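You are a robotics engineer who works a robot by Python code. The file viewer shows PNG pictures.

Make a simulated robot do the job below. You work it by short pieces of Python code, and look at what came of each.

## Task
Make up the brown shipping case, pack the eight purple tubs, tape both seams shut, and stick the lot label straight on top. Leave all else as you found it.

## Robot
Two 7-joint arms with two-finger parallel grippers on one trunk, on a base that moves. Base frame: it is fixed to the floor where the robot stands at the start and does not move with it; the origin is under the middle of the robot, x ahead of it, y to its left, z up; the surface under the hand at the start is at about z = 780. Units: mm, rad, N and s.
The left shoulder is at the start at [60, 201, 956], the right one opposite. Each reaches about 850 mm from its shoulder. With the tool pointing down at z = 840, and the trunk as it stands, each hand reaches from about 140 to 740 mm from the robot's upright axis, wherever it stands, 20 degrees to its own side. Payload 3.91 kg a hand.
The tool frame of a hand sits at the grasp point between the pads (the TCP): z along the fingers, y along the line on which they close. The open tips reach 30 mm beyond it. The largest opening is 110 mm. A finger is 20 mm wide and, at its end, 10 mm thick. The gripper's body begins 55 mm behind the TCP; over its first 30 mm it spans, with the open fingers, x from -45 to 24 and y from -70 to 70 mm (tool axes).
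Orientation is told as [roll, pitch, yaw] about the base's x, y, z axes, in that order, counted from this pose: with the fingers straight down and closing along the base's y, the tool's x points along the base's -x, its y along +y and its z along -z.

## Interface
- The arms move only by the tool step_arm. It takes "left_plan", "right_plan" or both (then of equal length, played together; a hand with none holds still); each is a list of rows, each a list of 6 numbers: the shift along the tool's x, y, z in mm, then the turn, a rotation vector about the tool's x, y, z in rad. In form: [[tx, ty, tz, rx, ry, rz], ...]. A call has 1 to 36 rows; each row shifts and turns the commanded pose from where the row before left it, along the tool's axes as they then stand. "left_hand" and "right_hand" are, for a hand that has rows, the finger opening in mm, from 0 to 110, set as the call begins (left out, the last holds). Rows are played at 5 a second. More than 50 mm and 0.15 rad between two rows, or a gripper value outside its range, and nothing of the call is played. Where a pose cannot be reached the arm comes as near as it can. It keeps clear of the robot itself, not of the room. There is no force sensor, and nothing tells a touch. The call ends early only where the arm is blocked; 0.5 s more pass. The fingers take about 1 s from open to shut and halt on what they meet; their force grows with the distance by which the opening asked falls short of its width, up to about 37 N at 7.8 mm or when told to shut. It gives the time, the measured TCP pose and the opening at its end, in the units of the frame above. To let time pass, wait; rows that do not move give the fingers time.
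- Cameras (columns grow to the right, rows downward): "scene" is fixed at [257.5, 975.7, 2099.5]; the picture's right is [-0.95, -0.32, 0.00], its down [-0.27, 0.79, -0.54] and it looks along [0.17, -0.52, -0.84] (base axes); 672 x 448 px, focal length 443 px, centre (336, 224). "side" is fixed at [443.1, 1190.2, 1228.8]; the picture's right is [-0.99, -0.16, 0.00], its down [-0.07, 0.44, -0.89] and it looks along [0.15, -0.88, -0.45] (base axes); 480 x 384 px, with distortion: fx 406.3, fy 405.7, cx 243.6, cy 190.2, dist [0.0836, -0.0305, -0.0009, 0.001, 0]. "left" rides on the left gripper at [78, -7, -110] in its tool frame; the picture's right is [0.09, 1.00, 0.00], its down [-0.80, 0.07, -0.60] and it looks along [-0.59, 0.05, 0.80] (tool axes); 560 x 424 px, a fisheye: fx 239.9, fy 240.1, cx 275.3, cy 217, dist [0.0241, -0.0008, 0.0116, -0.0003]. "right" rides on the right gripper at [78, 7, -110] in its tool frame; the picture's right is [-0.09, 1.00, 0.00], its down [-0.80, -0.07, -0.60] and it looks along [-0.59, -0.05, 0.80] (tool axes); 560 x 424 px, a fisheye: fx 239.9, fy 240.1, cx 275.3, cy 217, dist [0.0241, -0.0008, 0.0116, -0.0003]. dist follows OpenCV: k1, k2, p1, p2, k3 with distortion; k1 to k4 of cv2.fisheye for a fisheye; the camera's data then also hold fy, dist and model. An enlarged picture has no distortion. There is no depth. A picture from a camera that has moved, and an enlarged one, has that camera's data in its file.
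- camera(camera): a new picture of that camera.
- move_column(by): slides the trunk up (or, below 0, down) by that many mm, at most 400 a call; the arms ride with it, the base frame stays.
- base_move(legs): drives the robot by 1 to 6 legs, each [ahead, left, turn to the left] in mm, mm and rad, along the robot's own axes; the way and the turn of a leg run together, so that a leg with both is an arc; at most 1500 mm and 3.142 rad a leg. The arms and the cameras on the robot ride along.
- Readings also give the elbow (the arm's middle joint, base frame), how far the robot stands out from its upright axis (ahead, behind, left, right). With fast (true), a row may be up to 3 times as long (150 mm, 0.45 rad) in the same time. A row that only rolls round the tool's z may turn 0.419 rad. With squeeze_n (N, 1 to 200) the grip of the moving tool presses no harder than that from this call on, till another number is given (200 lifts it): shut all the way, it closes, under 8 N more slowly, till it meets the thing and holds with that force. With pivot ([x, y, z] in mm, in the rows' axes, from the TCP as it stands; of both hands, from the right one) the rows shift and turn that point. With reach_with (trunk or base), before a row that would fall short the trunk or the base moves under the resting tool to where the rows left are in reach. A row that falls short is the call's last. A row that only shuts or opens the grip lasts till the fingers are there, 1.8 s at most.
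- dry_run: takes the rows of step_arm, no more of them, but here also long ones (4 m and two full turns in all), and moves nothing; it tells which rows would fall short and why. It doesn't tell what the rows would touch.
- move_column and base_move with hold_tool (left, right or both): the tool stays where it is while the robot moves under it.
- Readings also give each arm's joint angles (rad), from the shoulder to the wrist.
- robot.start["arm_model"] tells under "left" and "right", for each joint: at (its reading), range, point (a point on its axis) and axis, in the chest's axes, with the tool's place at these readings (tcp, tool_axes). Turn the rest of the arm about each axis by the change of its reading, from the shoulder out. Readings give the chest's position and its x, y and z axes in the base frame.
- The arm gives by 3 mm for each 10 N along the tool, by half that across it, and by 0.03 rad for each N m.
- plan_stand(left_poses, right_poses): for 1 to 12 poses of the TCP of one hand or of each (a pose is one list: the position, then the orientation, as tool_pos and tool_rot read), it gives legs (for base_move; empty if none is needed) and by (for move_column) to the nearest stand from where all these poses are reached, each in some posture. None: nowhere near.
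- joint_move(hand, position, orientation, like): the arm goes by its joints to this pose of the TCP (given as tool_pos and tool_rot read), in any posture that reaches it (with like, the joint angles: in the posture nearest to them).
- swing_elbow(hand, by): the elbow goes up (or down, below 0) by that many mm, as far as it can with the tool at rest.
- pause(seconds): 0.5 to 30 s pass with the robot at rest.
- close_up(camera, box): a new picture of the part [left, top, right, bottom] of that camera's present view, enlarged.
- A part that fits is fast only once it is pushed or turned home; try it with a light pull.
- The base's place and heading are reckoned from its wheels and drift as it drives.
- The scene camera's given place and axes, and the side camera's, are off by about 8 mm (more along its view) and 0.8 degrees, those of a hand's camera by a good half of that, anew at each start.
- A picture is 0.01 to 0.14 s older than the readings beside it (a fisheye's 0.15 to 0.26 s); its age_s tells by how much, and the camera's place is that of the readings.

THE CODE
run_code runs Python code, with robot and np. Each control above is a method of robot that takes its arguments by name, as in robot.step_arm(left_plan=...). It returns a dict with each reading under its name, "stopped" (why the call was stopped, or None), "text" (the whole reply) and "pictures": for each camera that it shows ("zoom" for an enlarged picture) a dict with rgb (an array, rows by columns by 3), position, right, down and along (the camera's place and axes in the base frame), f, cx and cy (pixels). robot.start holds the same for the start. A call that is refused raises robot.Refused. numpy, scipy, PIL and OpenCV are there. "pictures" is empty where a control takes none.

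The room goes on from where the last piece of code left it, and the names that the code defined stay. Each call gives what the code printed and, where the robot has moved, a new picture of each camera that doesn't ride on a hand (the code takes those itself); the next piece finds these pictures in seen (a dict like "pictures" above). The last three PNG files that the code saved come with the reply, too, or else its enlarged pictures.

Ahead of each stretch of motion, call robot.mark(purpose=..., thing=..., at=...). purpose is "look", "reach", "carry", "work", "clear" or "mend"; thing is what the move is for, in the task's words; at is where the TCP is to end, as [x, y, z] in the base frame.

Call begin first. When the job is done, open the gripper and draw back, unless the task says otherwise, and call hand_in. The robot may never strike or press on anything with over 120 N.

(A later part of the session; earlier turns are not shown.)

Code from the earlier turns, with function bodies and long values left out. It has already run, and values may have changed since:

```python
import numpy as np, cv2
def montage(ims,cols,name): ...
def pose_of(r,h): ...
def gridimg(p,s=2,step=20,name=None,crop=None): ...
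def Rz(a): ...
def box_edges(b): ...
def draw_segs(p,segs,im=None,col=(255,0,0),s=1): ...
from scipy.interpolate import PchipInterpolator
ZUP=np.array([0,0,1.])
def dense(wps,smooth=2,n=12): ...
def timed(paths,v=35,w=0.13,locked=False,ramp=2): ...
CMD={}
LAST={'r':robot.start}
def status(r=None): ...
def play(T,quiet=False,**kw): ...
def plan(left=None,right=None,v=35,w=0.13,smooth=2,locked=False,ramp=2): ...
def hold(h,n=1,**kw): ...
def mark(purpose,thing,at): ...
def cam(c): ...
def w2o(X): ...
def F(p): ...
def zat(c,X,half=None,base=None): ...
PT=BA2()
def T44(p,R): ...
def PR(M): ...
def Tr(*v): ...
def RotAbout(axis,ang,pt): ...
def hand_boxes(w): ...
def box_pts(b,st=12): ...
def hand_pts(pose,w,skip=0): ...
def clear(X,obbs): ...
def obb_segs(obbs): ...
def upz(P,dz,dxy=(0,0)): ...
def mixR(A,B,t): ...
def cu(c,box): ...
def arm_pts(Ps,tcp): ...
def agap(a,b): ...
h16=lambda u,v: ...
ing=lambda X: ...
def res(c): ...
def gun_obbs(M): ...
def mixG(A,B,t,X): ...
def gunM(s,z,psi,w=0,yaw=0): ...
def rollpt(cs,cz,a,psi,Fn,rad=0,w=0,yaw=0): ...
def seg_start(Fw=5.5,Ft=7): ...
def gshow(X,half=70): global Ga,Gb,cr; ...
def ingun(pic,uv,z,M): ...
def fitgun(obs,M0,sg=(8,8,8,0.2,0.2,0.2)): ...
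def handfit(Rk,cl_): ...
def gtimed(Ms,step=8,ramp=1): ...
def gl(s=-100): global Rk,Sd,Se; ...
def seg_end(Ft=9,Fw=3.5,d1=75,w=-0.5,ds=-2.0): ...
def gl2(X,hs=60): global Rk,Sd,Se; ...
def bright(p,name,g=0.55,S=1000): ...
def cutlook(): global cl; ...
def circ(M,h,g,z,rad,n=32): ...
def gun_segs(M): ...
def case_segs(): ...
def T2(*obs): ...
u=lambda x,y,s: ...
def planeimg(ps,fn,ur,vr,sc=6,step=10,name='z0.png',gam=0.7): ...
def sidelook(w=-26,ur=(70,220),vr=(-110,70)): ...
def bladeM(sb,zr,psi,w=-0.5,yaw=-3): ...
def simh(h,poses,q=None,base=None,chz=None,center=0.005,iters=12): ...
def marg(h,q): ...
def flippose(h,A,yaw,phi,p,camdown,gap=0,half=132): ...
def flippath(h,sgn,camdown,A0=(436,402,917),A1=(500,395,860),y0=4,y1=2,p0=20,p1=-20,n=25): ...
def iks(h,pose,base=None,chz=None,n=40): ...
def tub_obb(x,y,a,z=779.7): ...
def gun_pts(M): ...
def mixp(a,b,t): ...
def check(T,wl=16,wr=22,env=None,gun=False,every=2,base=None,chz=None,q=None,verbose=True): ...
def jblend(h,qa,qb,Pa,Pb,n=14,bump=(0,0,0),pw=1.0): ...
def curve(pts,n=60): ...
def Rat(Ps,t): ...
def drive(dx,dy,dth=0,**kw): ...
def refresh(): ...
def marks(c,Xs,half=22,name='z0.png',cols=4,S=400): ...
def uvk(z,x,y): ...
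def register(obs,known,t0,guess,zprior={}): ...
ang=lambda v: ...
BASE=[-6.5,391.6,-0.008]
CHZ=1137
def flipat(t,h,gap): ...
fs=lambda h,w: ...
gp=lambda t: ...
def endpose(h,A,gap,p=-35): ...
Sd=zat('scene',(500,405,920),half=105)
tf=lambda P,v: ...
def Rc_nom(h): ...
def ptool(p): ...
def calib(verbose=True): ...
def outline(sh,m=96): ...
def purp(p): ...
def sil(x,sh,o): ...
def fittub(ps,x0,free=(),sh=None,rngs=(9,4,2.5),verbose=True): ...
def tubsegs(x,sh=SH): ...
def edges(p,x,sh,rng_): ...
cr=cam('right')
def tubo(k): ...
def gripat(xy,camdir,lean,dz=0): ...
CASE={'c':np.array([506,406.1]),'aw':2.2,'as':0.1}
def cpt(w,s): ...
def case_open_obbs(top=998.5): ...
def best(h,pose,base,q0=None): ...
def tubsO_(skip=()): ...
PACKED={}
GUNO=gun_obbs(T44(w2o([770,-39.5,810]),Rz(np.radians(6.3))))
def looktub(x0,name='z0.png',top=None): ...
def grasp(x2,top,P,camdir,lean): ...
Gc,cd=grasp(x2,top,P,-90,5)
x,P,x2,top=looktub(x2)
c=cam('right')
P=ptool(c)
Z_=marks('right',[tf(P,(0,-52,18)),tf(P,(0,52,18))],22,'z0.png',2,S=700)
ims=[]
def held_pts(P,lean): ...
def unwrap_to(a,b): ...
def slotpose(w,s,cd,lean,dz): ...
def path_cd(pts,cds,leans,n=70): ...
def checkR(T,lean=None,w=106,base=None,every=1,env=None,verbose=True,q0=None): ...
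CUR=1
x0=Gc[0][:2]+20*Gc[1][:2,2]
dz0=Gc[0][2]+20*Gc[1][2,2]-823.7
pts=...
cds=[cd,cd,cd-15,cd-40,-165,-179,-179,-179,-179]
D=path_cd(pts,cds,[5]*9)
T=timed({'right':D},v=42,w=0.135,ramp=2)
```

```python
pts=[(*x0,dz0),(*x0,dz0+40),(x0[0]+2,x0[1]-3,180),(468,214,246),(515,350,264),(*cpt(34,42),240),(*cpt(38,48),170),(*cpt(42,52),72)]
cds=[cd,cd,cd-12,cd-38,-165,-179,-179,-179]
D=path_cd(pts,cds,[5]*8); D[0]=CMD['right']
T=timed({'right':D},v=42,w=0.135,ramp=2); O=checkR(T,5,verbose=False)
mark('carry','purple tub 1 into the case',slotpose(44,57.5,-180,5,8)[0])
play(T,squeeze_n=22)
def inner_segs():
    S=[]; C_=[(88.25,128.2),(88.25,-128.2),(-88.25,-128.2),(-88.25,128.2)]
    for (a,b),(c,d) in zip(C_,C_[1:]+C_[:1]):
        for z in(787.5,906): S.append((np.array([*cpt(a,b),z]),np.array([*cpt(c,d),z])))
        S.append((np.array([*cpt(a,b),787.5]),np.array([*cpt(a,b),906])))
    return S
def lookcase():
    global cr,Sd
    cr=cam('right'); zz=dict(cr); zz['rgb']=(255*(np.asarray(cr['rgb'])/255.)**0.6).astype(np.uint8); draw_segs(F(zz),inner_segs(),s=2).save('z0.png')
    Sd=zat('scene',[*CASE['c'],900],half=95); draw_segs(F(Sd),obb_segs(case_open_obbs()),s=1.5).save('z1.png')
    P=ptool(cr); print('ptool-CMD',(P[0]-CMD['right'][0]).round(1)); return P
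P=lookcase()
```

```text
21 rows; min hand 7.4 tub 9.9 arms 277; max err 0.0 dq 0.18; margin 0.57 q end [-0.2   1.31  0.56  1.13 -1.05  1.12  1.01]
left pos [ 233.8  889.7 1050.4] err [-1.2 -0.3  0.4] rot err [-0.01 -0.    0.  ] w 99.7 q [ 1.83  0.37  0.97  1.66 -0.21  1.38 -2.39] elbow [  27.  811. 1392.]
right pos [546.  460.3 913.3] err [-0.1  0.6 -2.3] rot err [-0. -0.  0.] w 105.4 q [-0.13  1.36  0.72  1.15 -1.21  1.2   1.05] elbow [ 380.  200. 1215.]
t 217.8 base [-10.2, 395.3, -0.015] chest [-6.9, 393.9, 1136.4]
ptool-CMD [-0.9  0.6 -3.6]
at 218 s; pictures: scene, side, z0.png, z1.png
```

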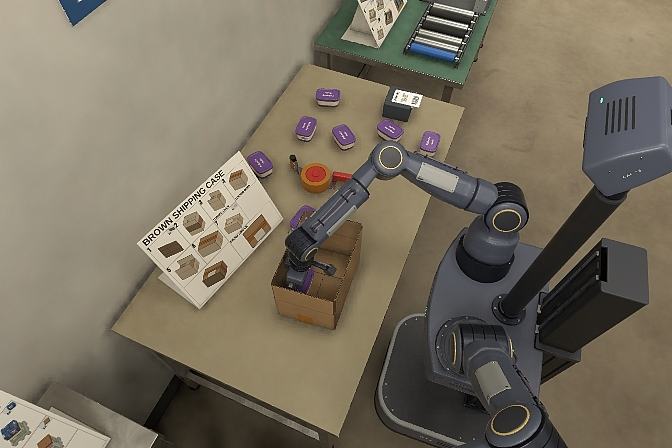

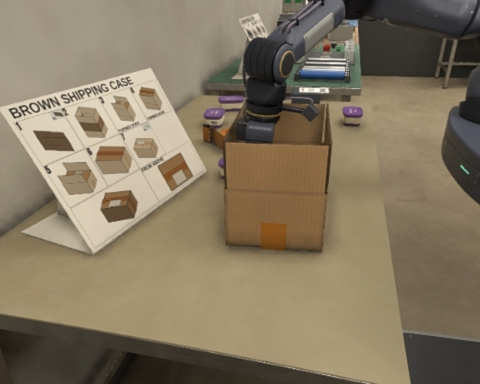

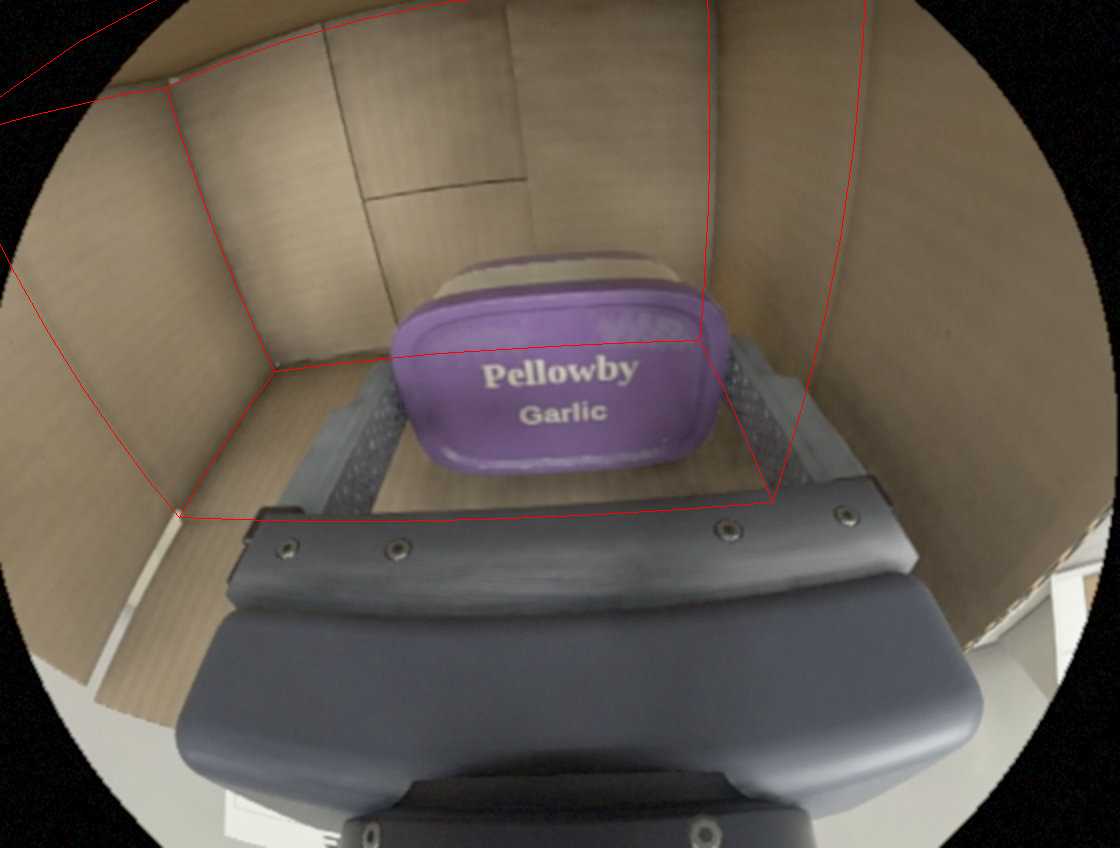

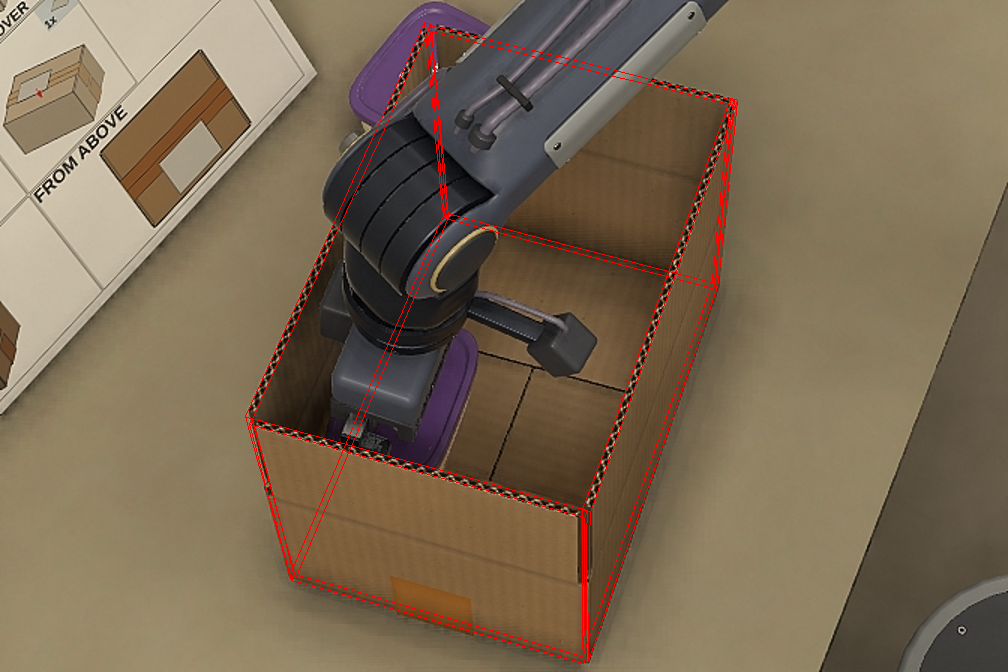

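```python
def flick(Pp,sg,ang=18,push=10,wopen=108.5):
    """sg=+1: the end wall is toward +s. poses from the release pose on"""
    es=np.array([*(cpt(0,1)-cpt(0,0)),0]); ew=np.cross(es,ZUP); piv=Pp[0]+30*Pp[1][:,2]-sg*es*wopen/2; out=[]
    for a,d,z in((5,0.5,0),(12,1.5,0),(ang,5,0),(ang,push,0),(ang,push-1.5,10)):
        out.append(PR(Tr(*(sg*es*d+ZUP*z))@RotAbout(ew,np.radians(sg*a),piv)@T44(*Pp)))
    return out
Pp=slotpose(44,58,-180,5,9)
Tp={'right':[slotpose(43,55,-180,5,48),slotpose(44,57.5,-180,5,26),slotpose(44,58,-180,5,14),Pp]}
FK=flick(Pp,1)
x=tubo(2); G2=gripat(x,x[2]+90,5); pg=upz(G2,40)
up1=slotpose(38,38,-180,5,110); up2=slotpose(42,10,-180,5,205)
W=[upz(FK[-1],30),(up1[0],mixR(FK[-1][1],up1[1],0.6)),up2,(np.array([605,270,1062.]),mixR(up2[1],pg[1],0.5)),(pg[0]+[3,-8,130],pg[1]),pg]
Tn=timed({'right':dense([FK[-1]]+W,2)},v=44,w=0.135,ramp=2)
O=checkR({'right':Tp['right']+FK+Tn['right']},None,108.5)
```

```text
0 [547. 463. 892.] hand 3 tub 999 arms 278 err 0 dq 0.05 m 0.65 [-0.13  1.41  0.7   1.11 -1.22  1.17  1.05]
1 [548. 465. 870.] hand 1 tub 999 arms 278 err 0 dq 0.04 m 0.61 [-0.14  1.45  0.67  1.08 -1.23  1.14  1.05]
2 [548. 466. 858.] hand 0 tub 999 arms 277 err 0 dq 0.02 m 0.59 [-0.14  1.47  0.66  1.07 -1.23  1.12  1.05]
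3 [548. 466. 853.] hand 0 tub 999 arms 277 err 0 dq 0.01 m 0.58 [-0.14  1.48  0.64  1.07 -1.22  1.11  1.05]
4 [548. 463. 857.] hand 2 tub 999 arms 279 err 0 dq 0.07 m 0.61 [-0.09  1.45  0.67  1.13 -1.21  1.03  1.04]
5 [548. 460. 863.] hand 6 tub 999 arms 279 err 0 dq 0.10 m 0.64 [-0.01  1.42  0.71  1.2  -1.18  0.94  1.01]
6 [548. 459. 868.] hand 6 tub 999 arms 279 err 0 dq 0.08 m 0.65 [ 0.06  1.41  0.74  1.25 -1.16  0.86  0.97]
7 [548. 464. 868.] hand 1 tub 999 arms 279 err 0 dq 0.01 m 0.65 [ 0.05  1.41  0.74  1.24 -1.15  0.86  0.97]
8 [548. 462. 878.] hand 3 tub 999 arms 279 err 0 dq 0.02 m 0.67 [ 0.05  1.39  0.74  1.25 -1.14  0.87  0.97]
9 [548. 462. 892.] hand 3 tub 999 arms 279 err 0 dq 0.03 m 0.70 [ 0.04  1.36  0.75  1.26 -1.12  0.88  0.97]
10 [547. 458. 918.] hand 8 tub 999 arms 279 err 0 dq 0.07 m 0.76 [ 0.01  1.3   0.74  1.26 -1.09  0.96  0.98]
11 [544. 446. 955.] hand 20 tub 999 arms 279 err 0 dq 0.14 m 0.83 [-0.05  1.22  0.73  1.25 -1.07  1.09  1.  ]
12 [544. 434. 995.] hand 32 tub 999 arms 279 err 0 dq 0.12 m 0.79 [-0.09  1.16  0.72  1.23 -1.04  1.21  0.98]
13 [ 549.  414. 1029.] hand 32 tub 999 arms 279 err 0 dq 0.09 m 0.70 [-0.1   1.1   0.73  1.2  -1.01  1.3   0.94]
14 [ 562.  380. 1048.] hand 28 tub 999 arms 279 err 0 dq 0.05 m 0.66 [-0.06  1.05  0.72  1.18 -0.99  1.35  0.89]
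15 [ 576.  343. 1055.] hand 28 tub 999 arms 279 err 0 dq 0.05 m 0.64 [-0.01  1.02  0.71  1.16 -0.97  1.36  0.83]
16 [ 591.  305. 1056.] hand 27 tub 999 arms 279 err 0 dq 0.06 m 0.64 [ 0.05  1.    0.7   1.13 -0.96  1.37  0.78]
17 [ 607.  267. 1052.] hand 24 tub 999 arms 279 err 0 dq 0.05 m 0.64 [ 0.1   1.    0.68  1.08 -0.95  1.36  0.73]
18 [ 622.  232. 1037.] hand 28 tub 999 arms 279 err 0 dq 0.05 m 0.66 [ 0.15  1.02  0.65  1.03 -0.95  1.35  0.7 ]
19 [ 632.  210. 1005.] hand 39 tub 999 arms 279 err 0 dq 0.05 m 0.71 [ 0.18  1.07  0.62  1.01 -0.96  1.3   0.7 ]
20 [636. 202. 965.] hand 33 tub 999 arms 279 err 0 dq 0.07 m 0.78 [ 0.21  1.12  0.59  1.01 -0.98  1.23  0.71]
21 [636. 202. 925.] hand 25 tub 999 arms 279 err 0 dq 0.07 m 0.85 [ 0.22  1.18  0.56  1.01 -1.    1.16  0.73]
22 [635. 204. 897.] hand 22 tub 999 arms 279 err 0 dq 0.05 m 0.83 [ 0.22  1.22  0.54  1.01 -1.02  1.11  0.74]
23 [635. 205. 884.] hand 22 tub 999 arms 279 err 0 dq 0.02 m 0.81 [ 0.22  1.25  0.52  1.   -1.02  1.09  0.74]
24 rows; min hand 0.1 tub 999.0 arms 277; max err 0.0 dq 0.14; margin 0.58 q end [ 0.22  1.25  0.52  1.   -1.02  1.09  0.74]
at 218 s; pictures: none, as the robot has not moved
```

```python
Pp=slotpose(44,57.5,-180,5,9)
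Tp={'right':[slotpose(43,54.5,-180,5,50),slotpose(44,57,-180,5,27),slotpose(44,57.5,-180,5,14),Pp]}
FK=flick(Pp,1)
play(Tp)
hold('right',1,right_hand=108.6,quiet=True); print(LAST['r']['right_width'])
mark('work','purple tub 1 snug to the end wall',FK[-2][0])
play({'right':FK+[upz(FK[-1],22)]})
P=lookcase()
```

```text
left pos [ 233.7  889.7 1050.3] err [-1.3 -0.3  0.3] rot err [-0.01 -0.    0.  ] w 99.7 q [ 1.83  0.38  0.97  1.66 -0.21  1.38 -2.39] elbow [  24.  814. 1391.]
right pos [549.  464.8 852.2] err [ 0.9 -0.5 -0.4] rot err [ 0. -0.  0.] w 105.4 q [-0.12  1.48  0.69  1.09 -1.27  1.12  1.06] elbow [ 384.  214. 1179.]
t 218.9 base [-10.2, 395.3, -0.015] chest [-5.1, 392.8, 1136.2]
108.6
left pos [ 234.8  887.7 1050.2] err [-0.2 -2.3  0.2] rot err [0.   0.   0.01] w 99.7 q [ 1.83  0.38  0.96  1.66 -0.22  1.36 -2.38] elbow [  24.  813. 1393.]
right pos [547.3 459.5 900.3] err [-0.8 -2.4  0.4] rot err [-0.  0.  0.] w 108.6 q [ 0.09  1.38  0.84  1.28 -1.21  0.94  1.  ] elbow [ 380.  136. 1189.]
t 221.3 base [-10.2, 395.3, -0.015] chest [-5.6, 394.3, 1139.8]
ptool-CMD [ 0.  -2.6 -1.3]
at 221 s; pictures: scene, side, z0.png, z1.png
```

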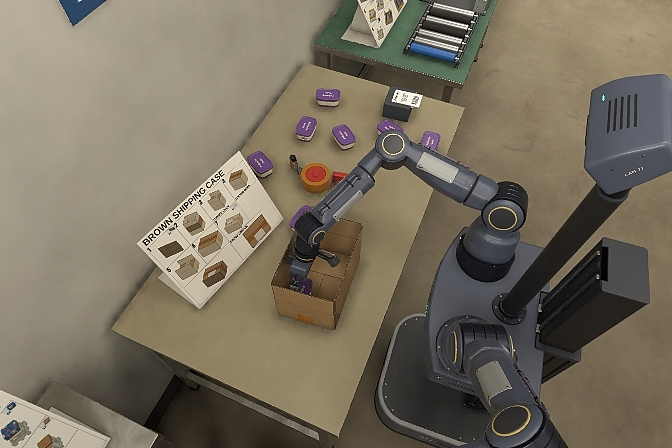

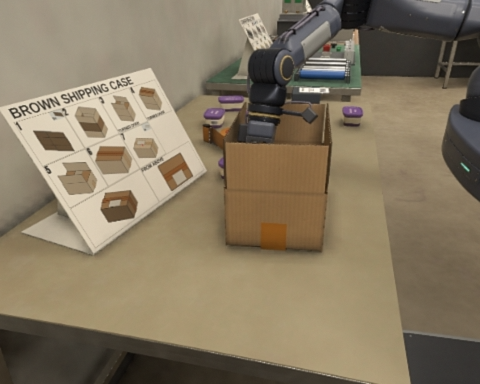

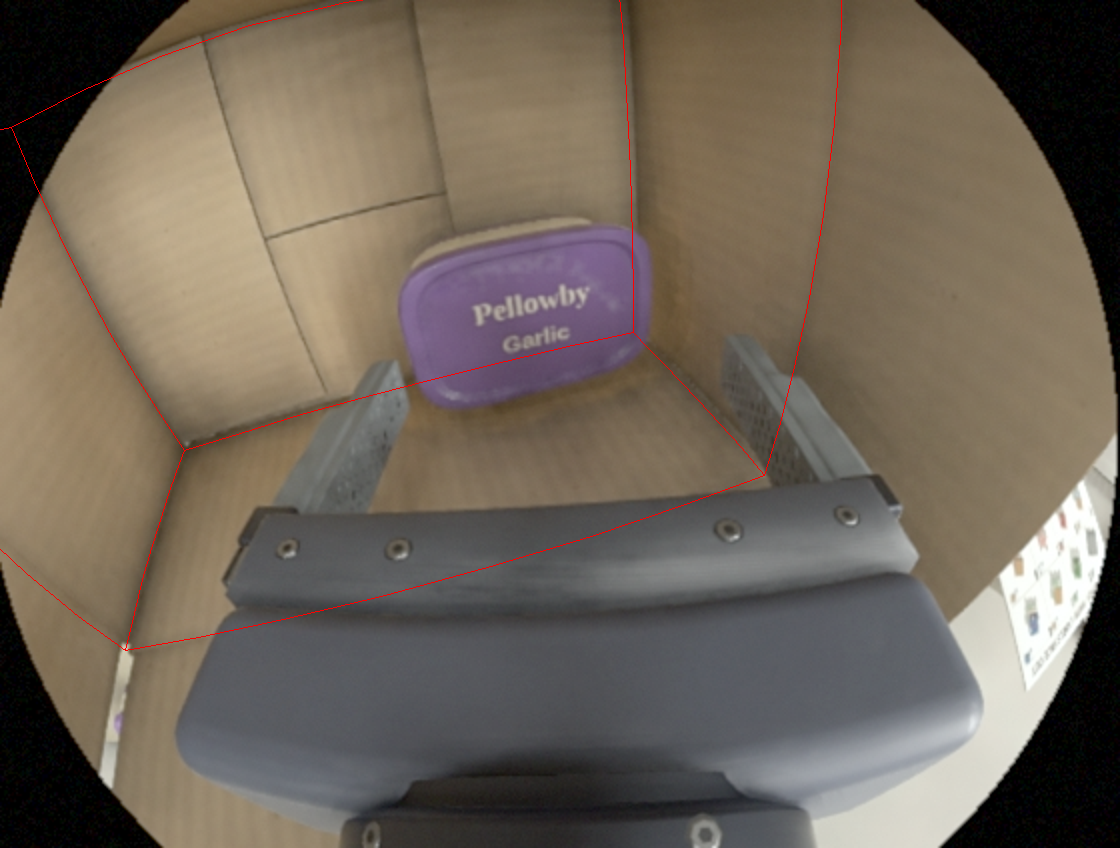

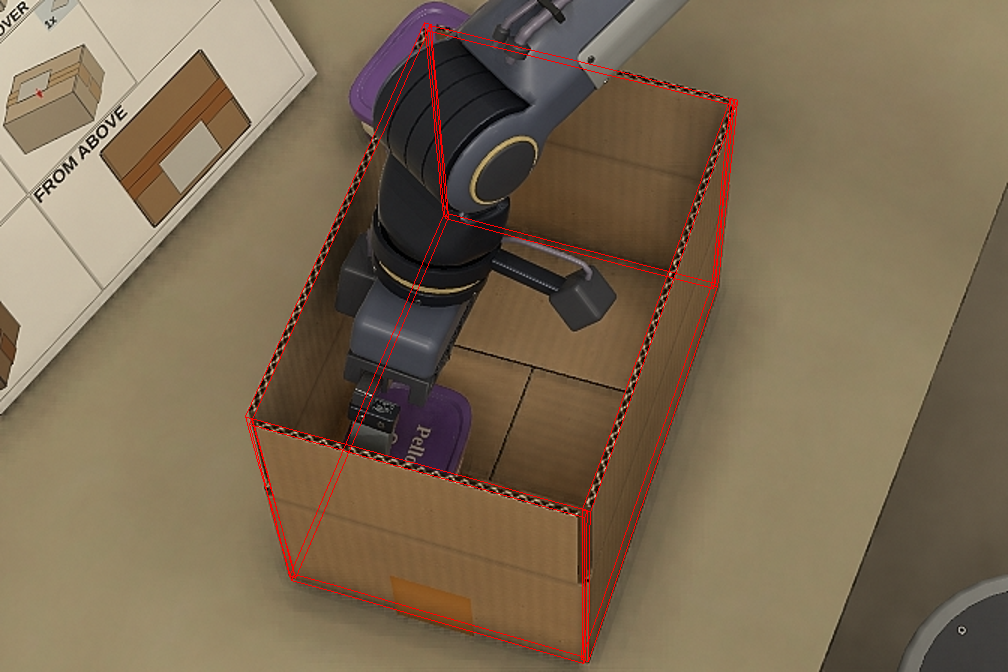

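```python
def cinv(xy):
    A=np.stack([cpt(1,0)-cpt(0,0),cpt(0,1)-cpt(0,0)],1); return np.linalg.solve(A,np.array(xy[:2])-CASE['c'])
def packed(k,w,s,layer):
    x,P,x2,top=looktub(np.array([*cpt(w,s),91.]),'z2.png',top=835.3+48*layer); print('w,s',cinv(x2).round(1),'ang',x2[2].round(1),'top',round(top,1))
    PACKED[k]=(T44([x2[0],x2[1],787.5+48*layer],Rz(np.radians(x2[2]))),(-52.7,52.7,-35.5,35.5,0,48)); PK[k]=(*cinv(x2),x2[2],layer)
PK={}
packed(1,44,66,0)
CUR=2
W=[(up1[0],mixR(CMD['right'][1],up1[1],0.6)),up2,(np.array([605,270,1062.]),mixR(up2[1],pg[1],0.5)),(pg[0]+[3,-8,130],pg[1]),pg]
T=plan(right=W,v=44,w=0.135); O=checkR(T,None,110,verbose=False)
mark('reach','purple tub 2',G2[0])
play(T,right_hand=110)
x,P,x2,top=looktub(tubo(2))
```

```text
tub [549.4 470.2  90.9] {} n [90] med 0.75 p90 1.07
tub [551.1 471.1  91.1] {'top': np.float64(832.49)} n [87] med 0.1 p90 0.2
lid centre in tool frame [ 3.2 -9.3 66.5] ptool-CMD [ 0.  -2.6 -1.3]
w,s [45.2 63.2] ang 91.1 top 832.5
14 rows; min hand 6.7 tub 999.0 arms 279; max err 0.0 dq 0.13; margin 0.60 q end [ 0.26  1.27  0.6   1.   -1.1   1.12  0.76]
left pos [ 234.9  887.4 1050.6] err [-0.1 -2.6  0.6] rot err [0. 0. 0.] w 99.7 q [ 1.83  0.37  0.96  1.66 -0.22  1.37 -2.39] elbow [  26.  813. 1392.]
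right pos [636.1 205.2 884.9] err [1.1 0.4 1.3] rot err [-0.    0.    0.01] w 108.6 q [ 0.3   1.29  0.7   1.01 -1.19  1.17  0.77] elbow [ 356.   64. 1195.]
t 224.4 base [-10.2, 395.3, -0.015] chest [-6.0, 393.5, 1138.7]
tub [635.4 205.7  76.3] {} n [96] med 0.71 p90 1.07
tub [636.9 205.3  76.4] {'top': np.float64(824.64)} n [96] med 0.07 p90 0.21
lid centre in tool frame [ 4.9  1.4 59.2] ptool-CMD [ 1.4 -0.7  0.4]
at 224 s; pictures: scene, side, z2.png, z0.png
```

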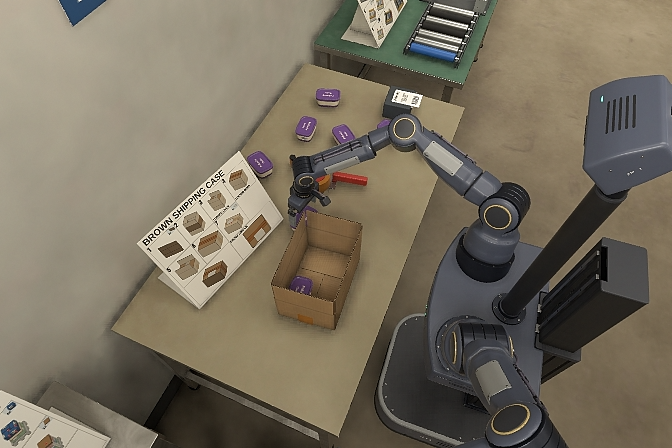

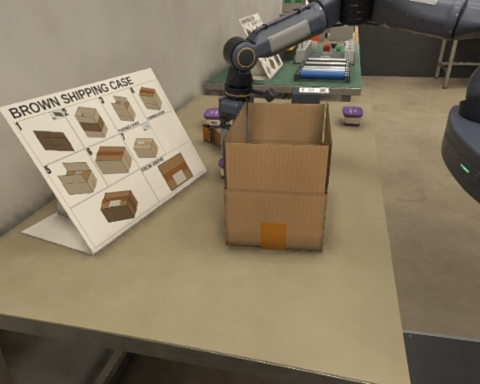

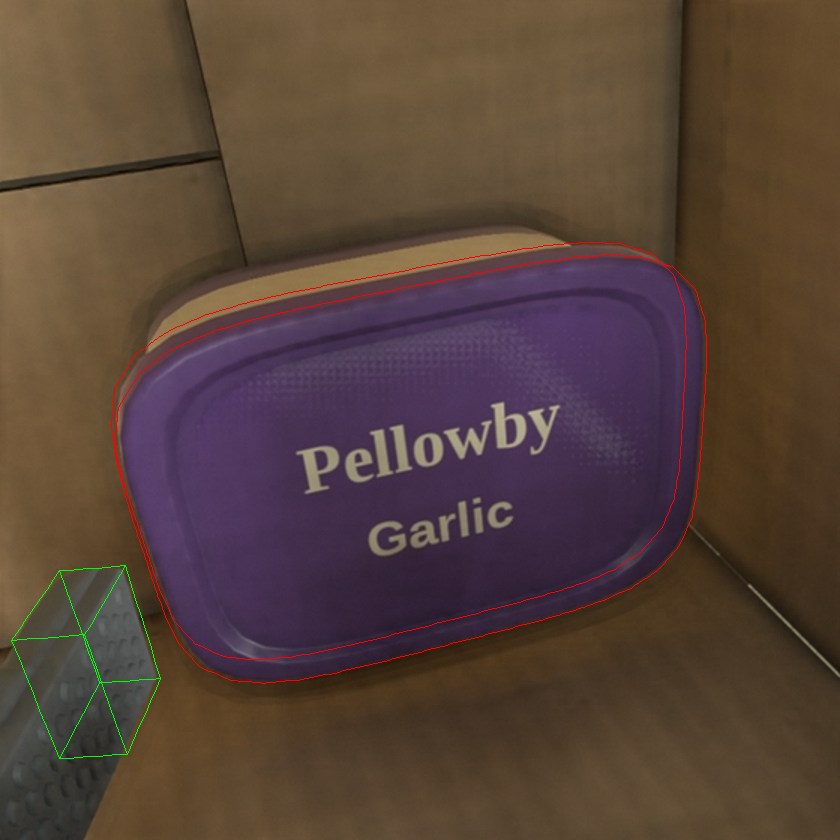

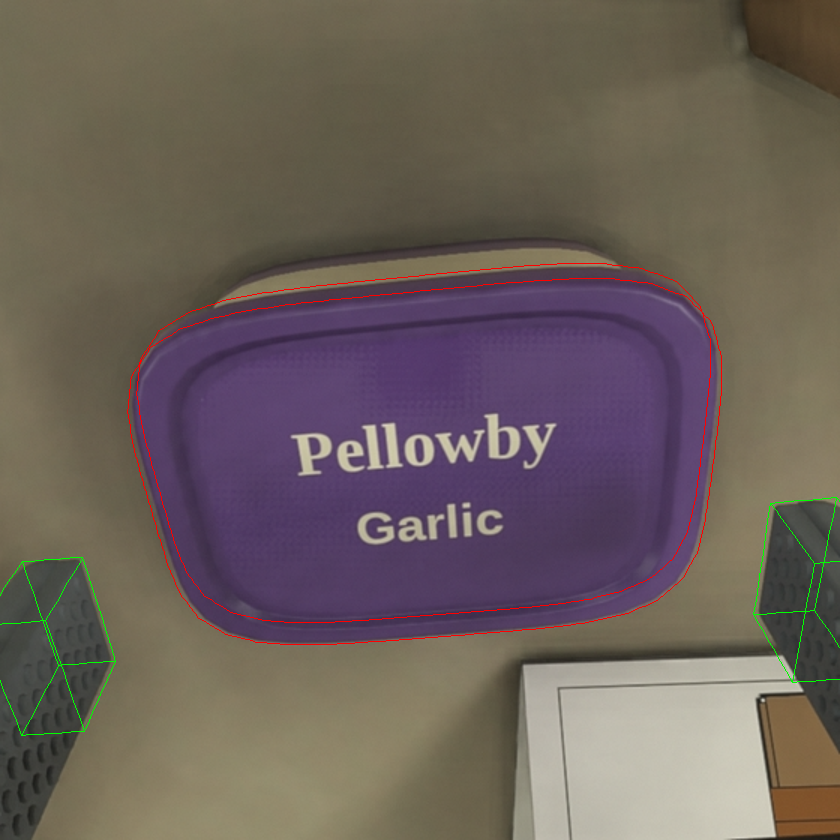

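```python
def target(x2,top,P,camdir,lean):
    off=P[0]-CMD['right'][0]; cd=unwrap_to(camdir,x2[2]+90) if np.cos(np.radians(x2[2]+90-camdir))>0 else unwrap_to(camdir,x2[2]-90)
    Gt=gripat(x2,cd,lean,top+1-827.5); return (Gt[0]-off,Gt[1]),cd
Gc,cd=target(x2,top,P,166,5); print(Gc[0],cd)
play({'right':[upz(Gc,29),upz(Gc,18)]},quiet=True)
x,P,x2,top=looktub(x2); Gc,cd=target(x2,top,P,166,5); print(Gc[0],cd)
play({'right':[upz(Gc,14),upz(Gc,6),Gc]})
x,P,x2,top=looktub(x2)
```

```text
[633.76 206.47 841.35] 166.35905930302408
tub [635.  204.2  76.3] {} n [96] med 0.52 p90 0.91
tub [636.2 203.9  76.3] {'top': np.float64(825.47)} n [96] med 0.08 p90 0.15
lid centre in tool frame [ 1.2 -0.6 34.1] ptool-CMD [ 0.7 -1.7  0.2]
[633.83 205.93 842.41] 166.33963795636873
left pos [ 235.7  887.4 1050.9] err [ 0.7 -2.6  0.9] rot err [0. 0. 0.] w 99.7 q [ 1.83  0.37  0.97  1.66 -0.22  1.38 -2.39] elbow [  24.  813. 1391.]
right pos [635.4 203.3 842.3] err [ 1.6 -2.6 -0.1] rot err [-0. -0.  0.] w 108.6 q [ 0.31  1.36  0.69  0.99 -1.23  1.11  0.77] elbow [ 361.   70. 1167.]
t 226.1 base [-10.2, 395.3, -0.015] chest [-5.3, 393.8, 1135.2]
tub [634.2 205.4  76.5] {} n [73] med 1.05 p90 1.64
tub [636.5 203.1  76.2] {'top': np.float64(823.71)} n [67] med 0.07 p90 0.15
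lid centre in tool frame [ 0.2  0.9 18.5] ptool-CMD [ 1.  -3.3 -0.2]
at 226 s; pictures: scene, side, z0.png
```

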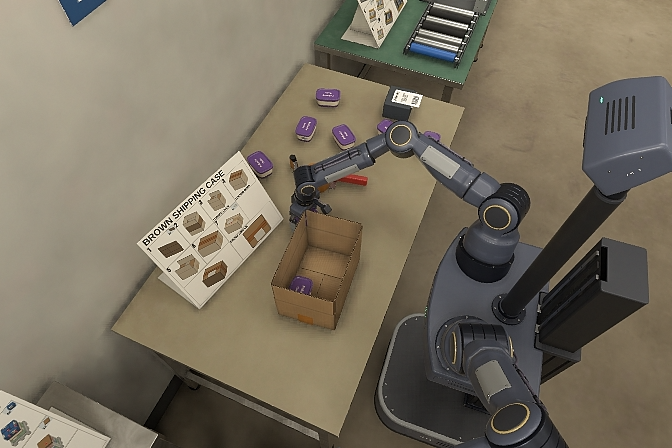

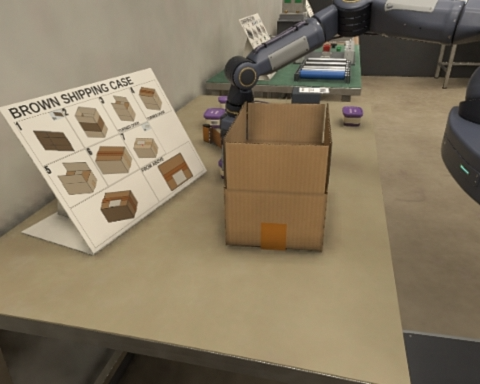

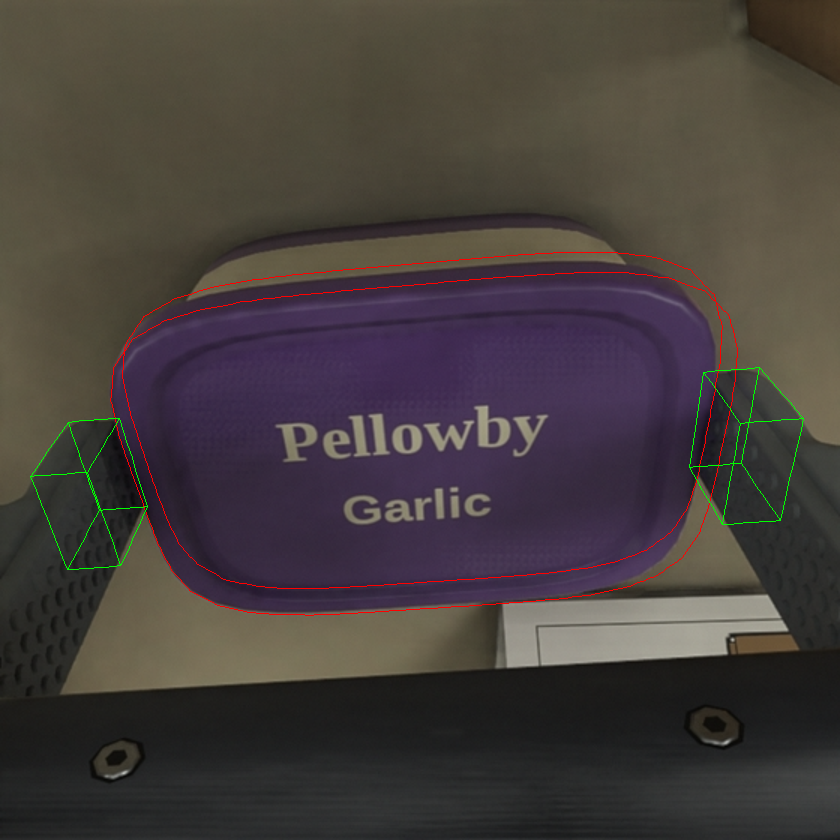

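```python
hold('right',1,right_hand=100,quiet=True); print('w',LAST['r']['right_width'])
def held_now(lean):
    Gc=CMD['right']; return Gc[0][:2]+20*Gc[1][:2,2],Gc[0][2]+20*Gc[1][2,2]-823.7
x0,dz0=held_now(5); DZP=dz0
pts=[(*x0,dz0),(*x0,dz0+40),(x0[0]+3,x0[1]-4,180),(x0[0]-10,x0[1]+20,246),(585,295,260),(*cpt(36,-44),240),(*cpt(39,-47),170),(*cpt(43,-52),50)]
cds=[cd,cd,cd,cd+3,176,181,181,181]
D=path_cd(pts,cds,[5]*8); D[0]=CMD['right']
T=timed({'right':D},v=42,w=0.135,ramp=2); O=checkR(T,5,verbose=False)
mark('carry','purple tub 2 into the case',slotpose(44,-56,180,5,8)[0])
play(T)
P=lookcase()
x,P,x2,top=looktub(np.array([*cpt(*PK[1][:2]),91.]),'z2.png',top=833); print(cinv(x2), cinv(P[0]+20*P[1][:,2]))
```

```text
w 105.8
17 rows; min hand 7.0 tub 8.9 arms 279; max err 0.0 dq 0.08; margin 0.51 q end [ 0.04  1.21  0.58  1.35 -1.14  1.03  0.96]
left pos [ 236.   887.5 1050.4] err [ 1.  -2.5  0.4] rot err [0. 0. 0.] w 99.7 q [ 1.83  0.38  0.96  1.66 -0.22  1.37 -2.39] elbow [  25.  813. 1395.]
right pos [548.1 355.  891.9] err [ 0.8 -0.7 -1.7] rot err [-0.  0.  0.] w 105.8 q [ 0.12  1.26  0.71  1.36 -1.27  1.11  0.99] elbow [ 368.  116. 1224.]
t 230.7 base [-10.2, 395.3, -0.015] chest [-5.2, 393.4, 1138.1]
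ptool-CMD [ 0.1 -1.2 -3.3]
tub [549.  468.6  91.7] {} n [67] med 0.18 p90 0.51
tub [549.7 470.3  91. ] {'top': np.float64(831.39)} n [66] med 0.07 p90 0.21
lid centre in tool frame [  0.2 115.8  58.9] ptool-CMD [ 0.1 -1.2 -3.3]
[43.83 62.48] [ 43.06 -53.22]
at 231 s; pictures: scene, side, z0.png, z1.png, z2.png
```

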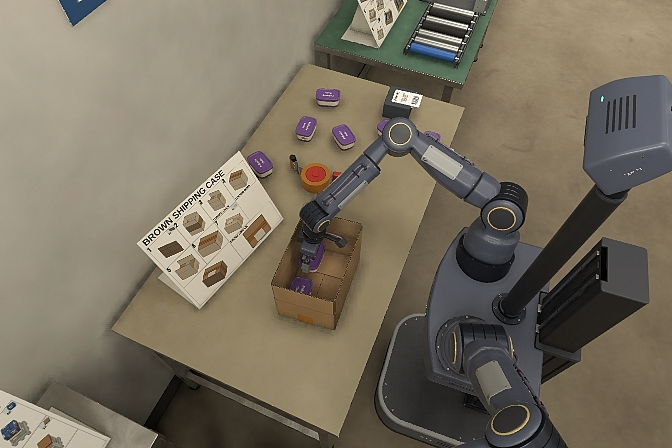

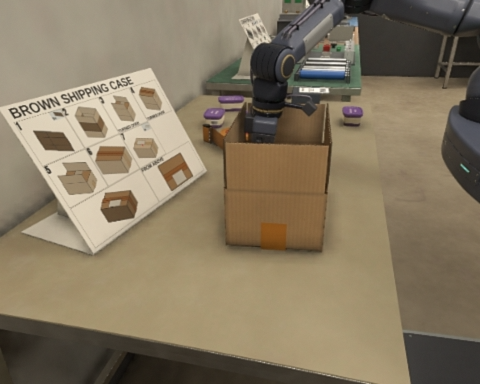

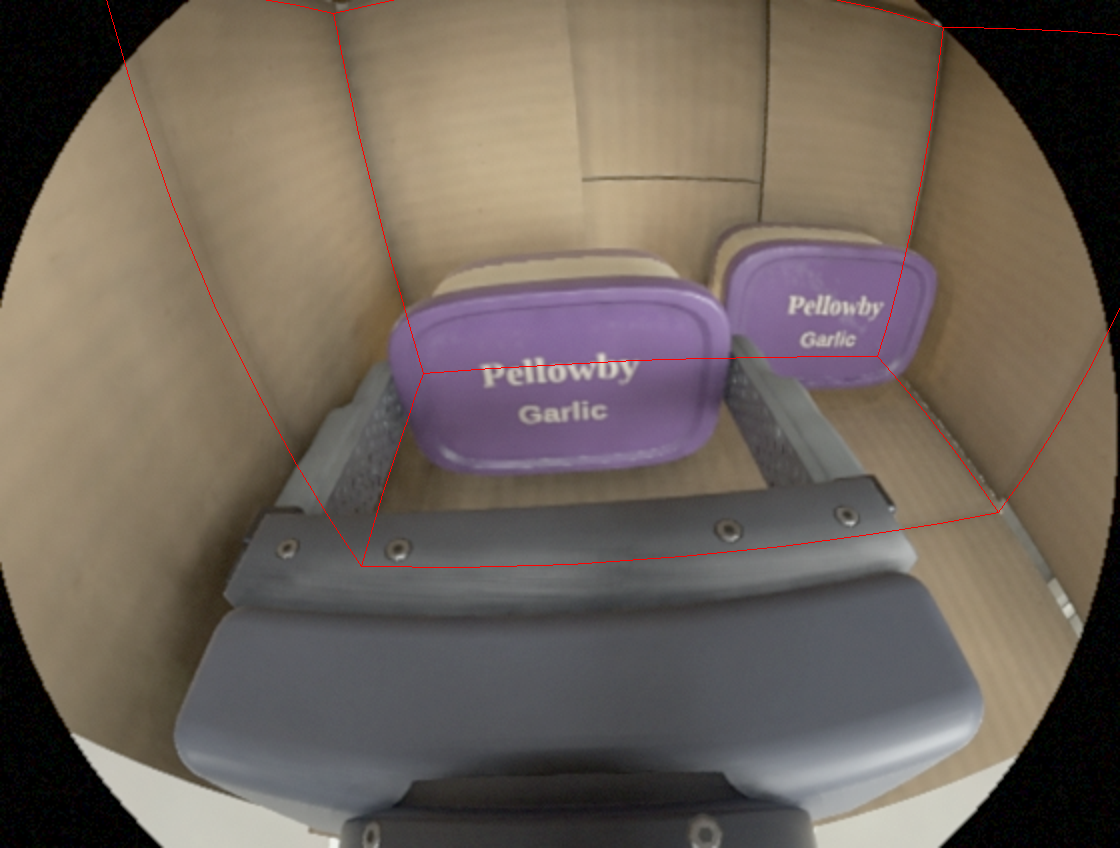

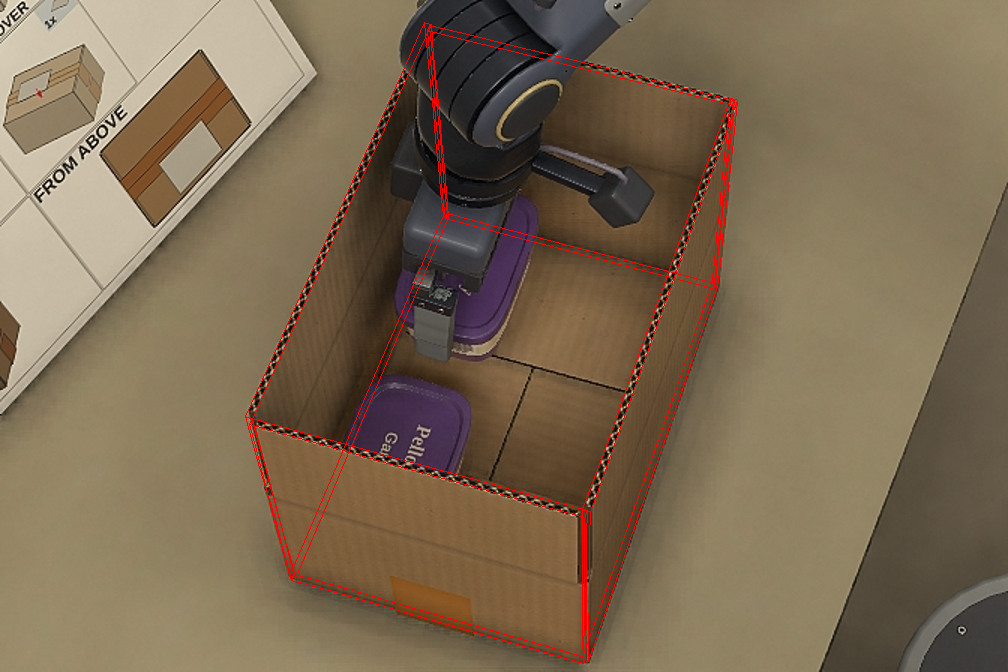

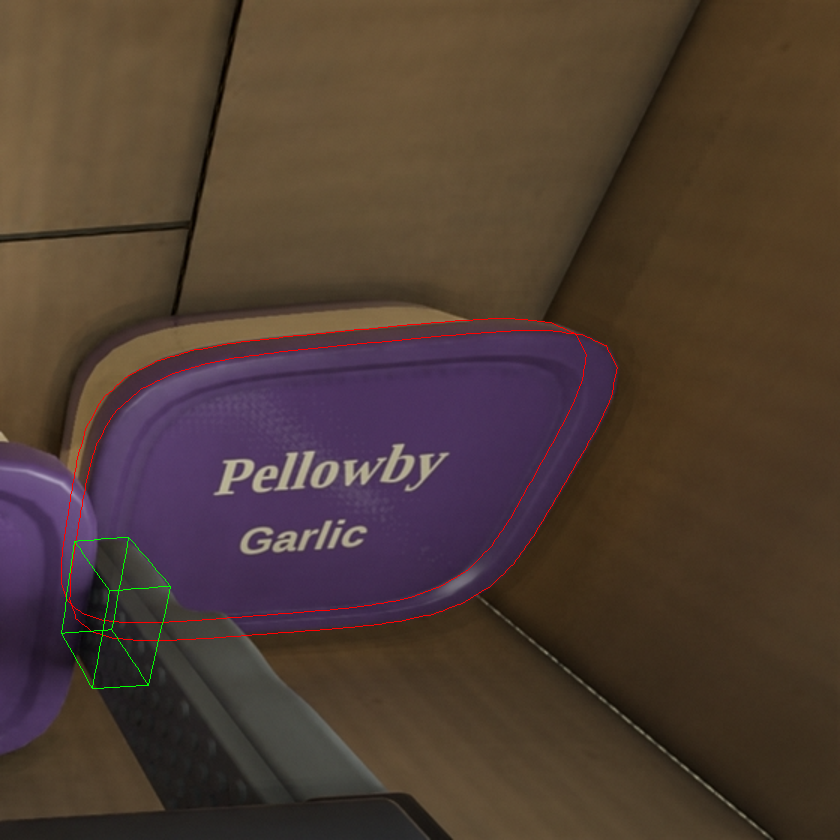

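```python
Pp=slotpose(44,-56,180,5,DZP+9)
play({'right':[slotpose(44,-55.5,180,5,38),slotpose(44,-56,180,5,24),slotpose(44,-56,180,5,13),Pp]})
mark('clear','purple tub 2',upz(Pp,215)[0])
hold('right',1,right_hand=110,quiet=True); print(LAST['r']['right_width'])
sc=cam('scene'); sd=cam('side')
CT_={k:T2((sc,a),(sd,b)) for k,a,b in(('TR',(239,151.5),(149,68.5)),('TL',(138,241),(1.5,97.5)))}; print(CT_,w2o(PT['cardRo']),w2o(PT['cardLo']))
```

```text
left pos [ 236.   887.7 1050.6] err [ 1.  -2.3  0.6] rot err [0. 0. 0.] w 99.7 q [ 1.83  0.37  0.97  1.66 -0.21  1.38 -2.39] elbow [  27.  811. 1389.]
right pos [548.6 350.4 851.8] err [ 0.3 -1.4  0.4] rot err [-0.  0.  0.] w 105.8 q [ 0.13  1.32  0.67  1.34 -1.31  1.05  1.  ] elbow [ 375.  117. 1197.]
t 231.9 base [-10.2, 395.3, -0.015] chest [-6.5, 394.7, 1134.5]
109.6
{'TR': (array([ 861.24,  164.52, 1041.84]), [1.5, 1.5]), 'TL': (array([ 969.03,  561.69, 1060.34]), [0.0, 0.0])} [715.16 206.96 786.47] [835.14 606.88 785.93]
at 233 s; pictures: scene, side
```

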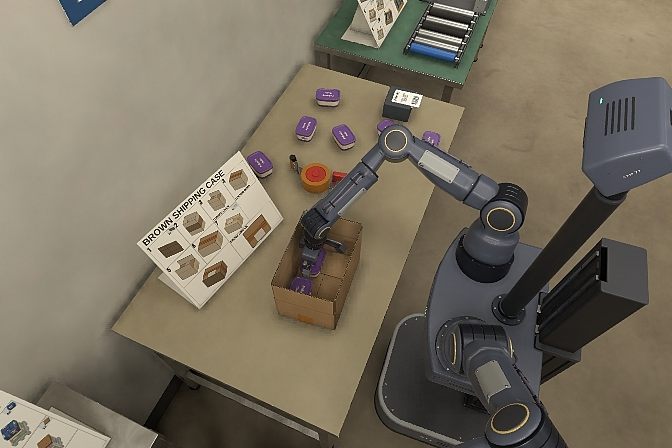

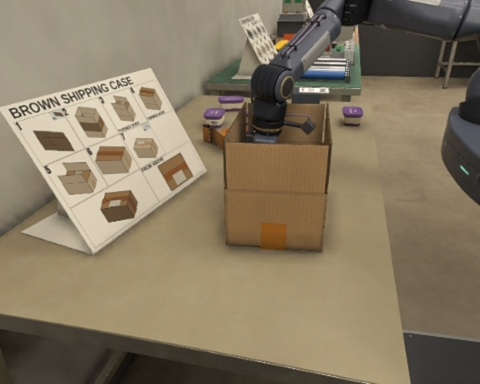

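```python
Sd=zat('scene',(150,392,930),half=110); Se=cu('side',[400,90,480,250]); Se['cam']='side'
gridimg(Sd,1.6,40,'z0.png'); gridimg(Se,2,20,'z1.png'); print(Se['rgb'].shape)
o=np.array(LAST['r']['chest position'])
segs=[(o+[x0_,y0_,z],o+[x1_,y1_,z]) for z in(-175,-260) for (x0_,y0_),(x1_,y1_) in zip([(110,-240),(160,-130),(190,0),(160,130)],[(160,-130),(190,0),(160,130),(110,240)])]
draw_segs(F(Sd),segs,s=1.6).save('z0.png'); draw_segs(F(Se),segs,s=2).save('z1.png')
```

```text
(384, 480, 3)
at 233 s; pictures: z0.png, z1.png
```

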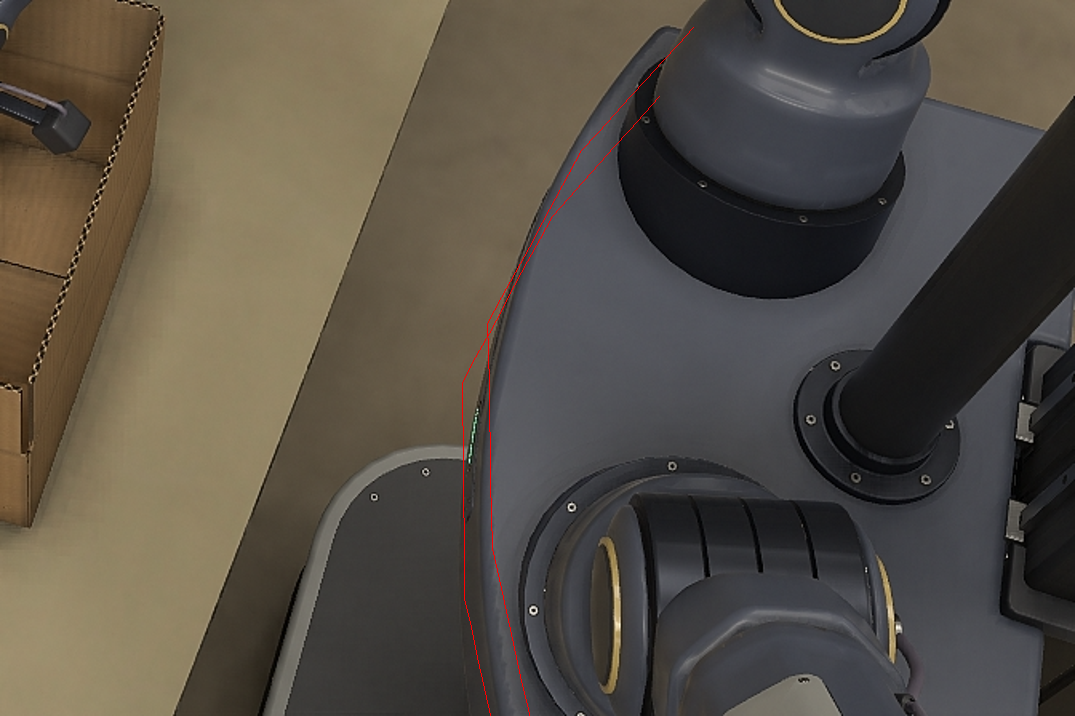

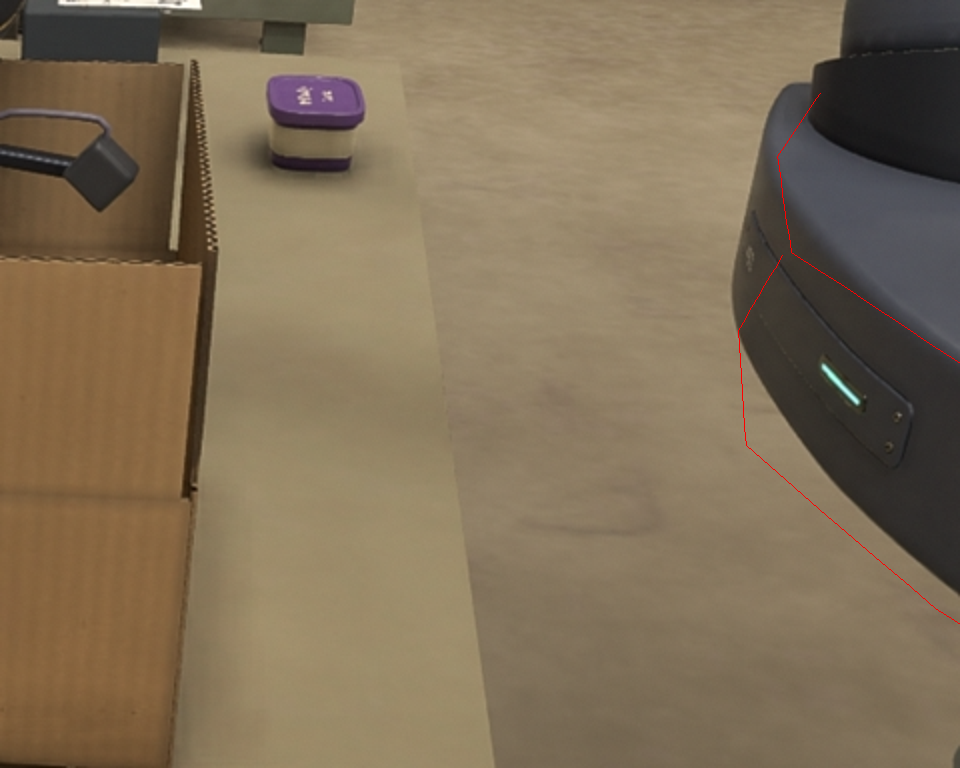

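```python
x=tubo(3); cd3=unwrap_to(181,x[2]-90); print(cd3)
Rm=gripat((0,0),205,5)[1]
T=plan(right=[slotpose(44,-55,180,5,45),slotpose(42,-48,180,5,120),slotpose(42,-50,180,5,205),(np.array([570,290,1068.]),mixR(CMD['right'][1],Rm,0.4)),(np.array([585,225,1066.]),Rm)],v=44)
O=checkR(T,None,110,verbose=False)
play(T)
packed(1,44,63,0) if False else None
PACKED[2]=(T44([*cpt(44,-57),787.5],Rz(np.radians(91))),(-52.7,52.7,-35.5,35.5,0,48)); PK[2]=(44,-57,91,0)
def chestM(r): 
    ax=np.array(r['chest axes']); c=np.array(r['chest position']); return c,np.arctan2(ax[0][1],ax[0][0])
def drive(dx,dy,dth=0,**kw):
    r0=LAST['r']; c0,h0=chestM(r0); d=Rz(-h0)[:2,:2]@np.array([dx,dy]); E={h:(pose_of(r0,h)[0]-CMD[h][0]) for h in CMD}
    r=robot.base_move(legs=[[float(d[0]),float(d[1]),float(dth)]],**kw); LAST['r']=r
    if r.get('stopped'): print(r['text'])
    c1,h1=chestM(r); R=Rz(h1-h0)
    for h in CMD:
        if kw.get('hold_tool') in(h,'both'): continue
        CMD[h]=(pose_of(r,h)[0]-R@E[h],R@CMD[h][1])
    status(); print('heading',h1); return r
mark('reach','purple tub 3',gripat(x,cd3,5)[0])
drive(205,-223,0)
```

```text
236.0414528183012
10 rows; min hand 1.2 tub 999.0 arms 279; max err 0.0 dq 0.21; margin 0.61 q end [ 0.29  0.94  0.86  1.2  -1.01  1.39  0.15]
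left pos [ 235.9  887.2 1050.6] err [ 0.9 -2.8  0.6] rot err [0. 0. 0.] w 99.7 q [ 1.82  0.39  0.96  1.66 -0.23  1.36 -2.38] elbow [  24.  816. 1393.]
right pos [ 584.9  224.6 1067.2] err [-0.1 -0.4  1.2] rot err [ 0. -0.  0.] w 109.6 q [ 0.33  0.96  0.94  1.22 -1.06  1.42  0.18] elbow [ 311.   36. 1293.]
t 235.0 base [-10.2, 395.3, -0.015] chest [-4.9, 393.1, 1143.1]
left pos [ 441.   667.1 1050.2] err [ 0.9 -2.8  0.6] rot err [0. 0. 0.] w 99.7 q [ 1.83  0.38  0.96  1.66 -0.23  1.36 -2.38] elbow [ 233.  598. 1394.]
right pos [ 786.3    1.5 1066.2] err [-0.1 -0.4  1.2] rot err [ 0.   -0.01  0.  ] w 109.6 q [ 0.33  0.96  0.94  1.23 -1.07  1.41  0.18] elbow [ 514. -184. 1295.]
t 237.1 base [194.0, 171.8, -0.016] chest [196.7, 174.2, 1142.3]
heading -0.013500529853640628
at 237 s; pictures: scene, side
```

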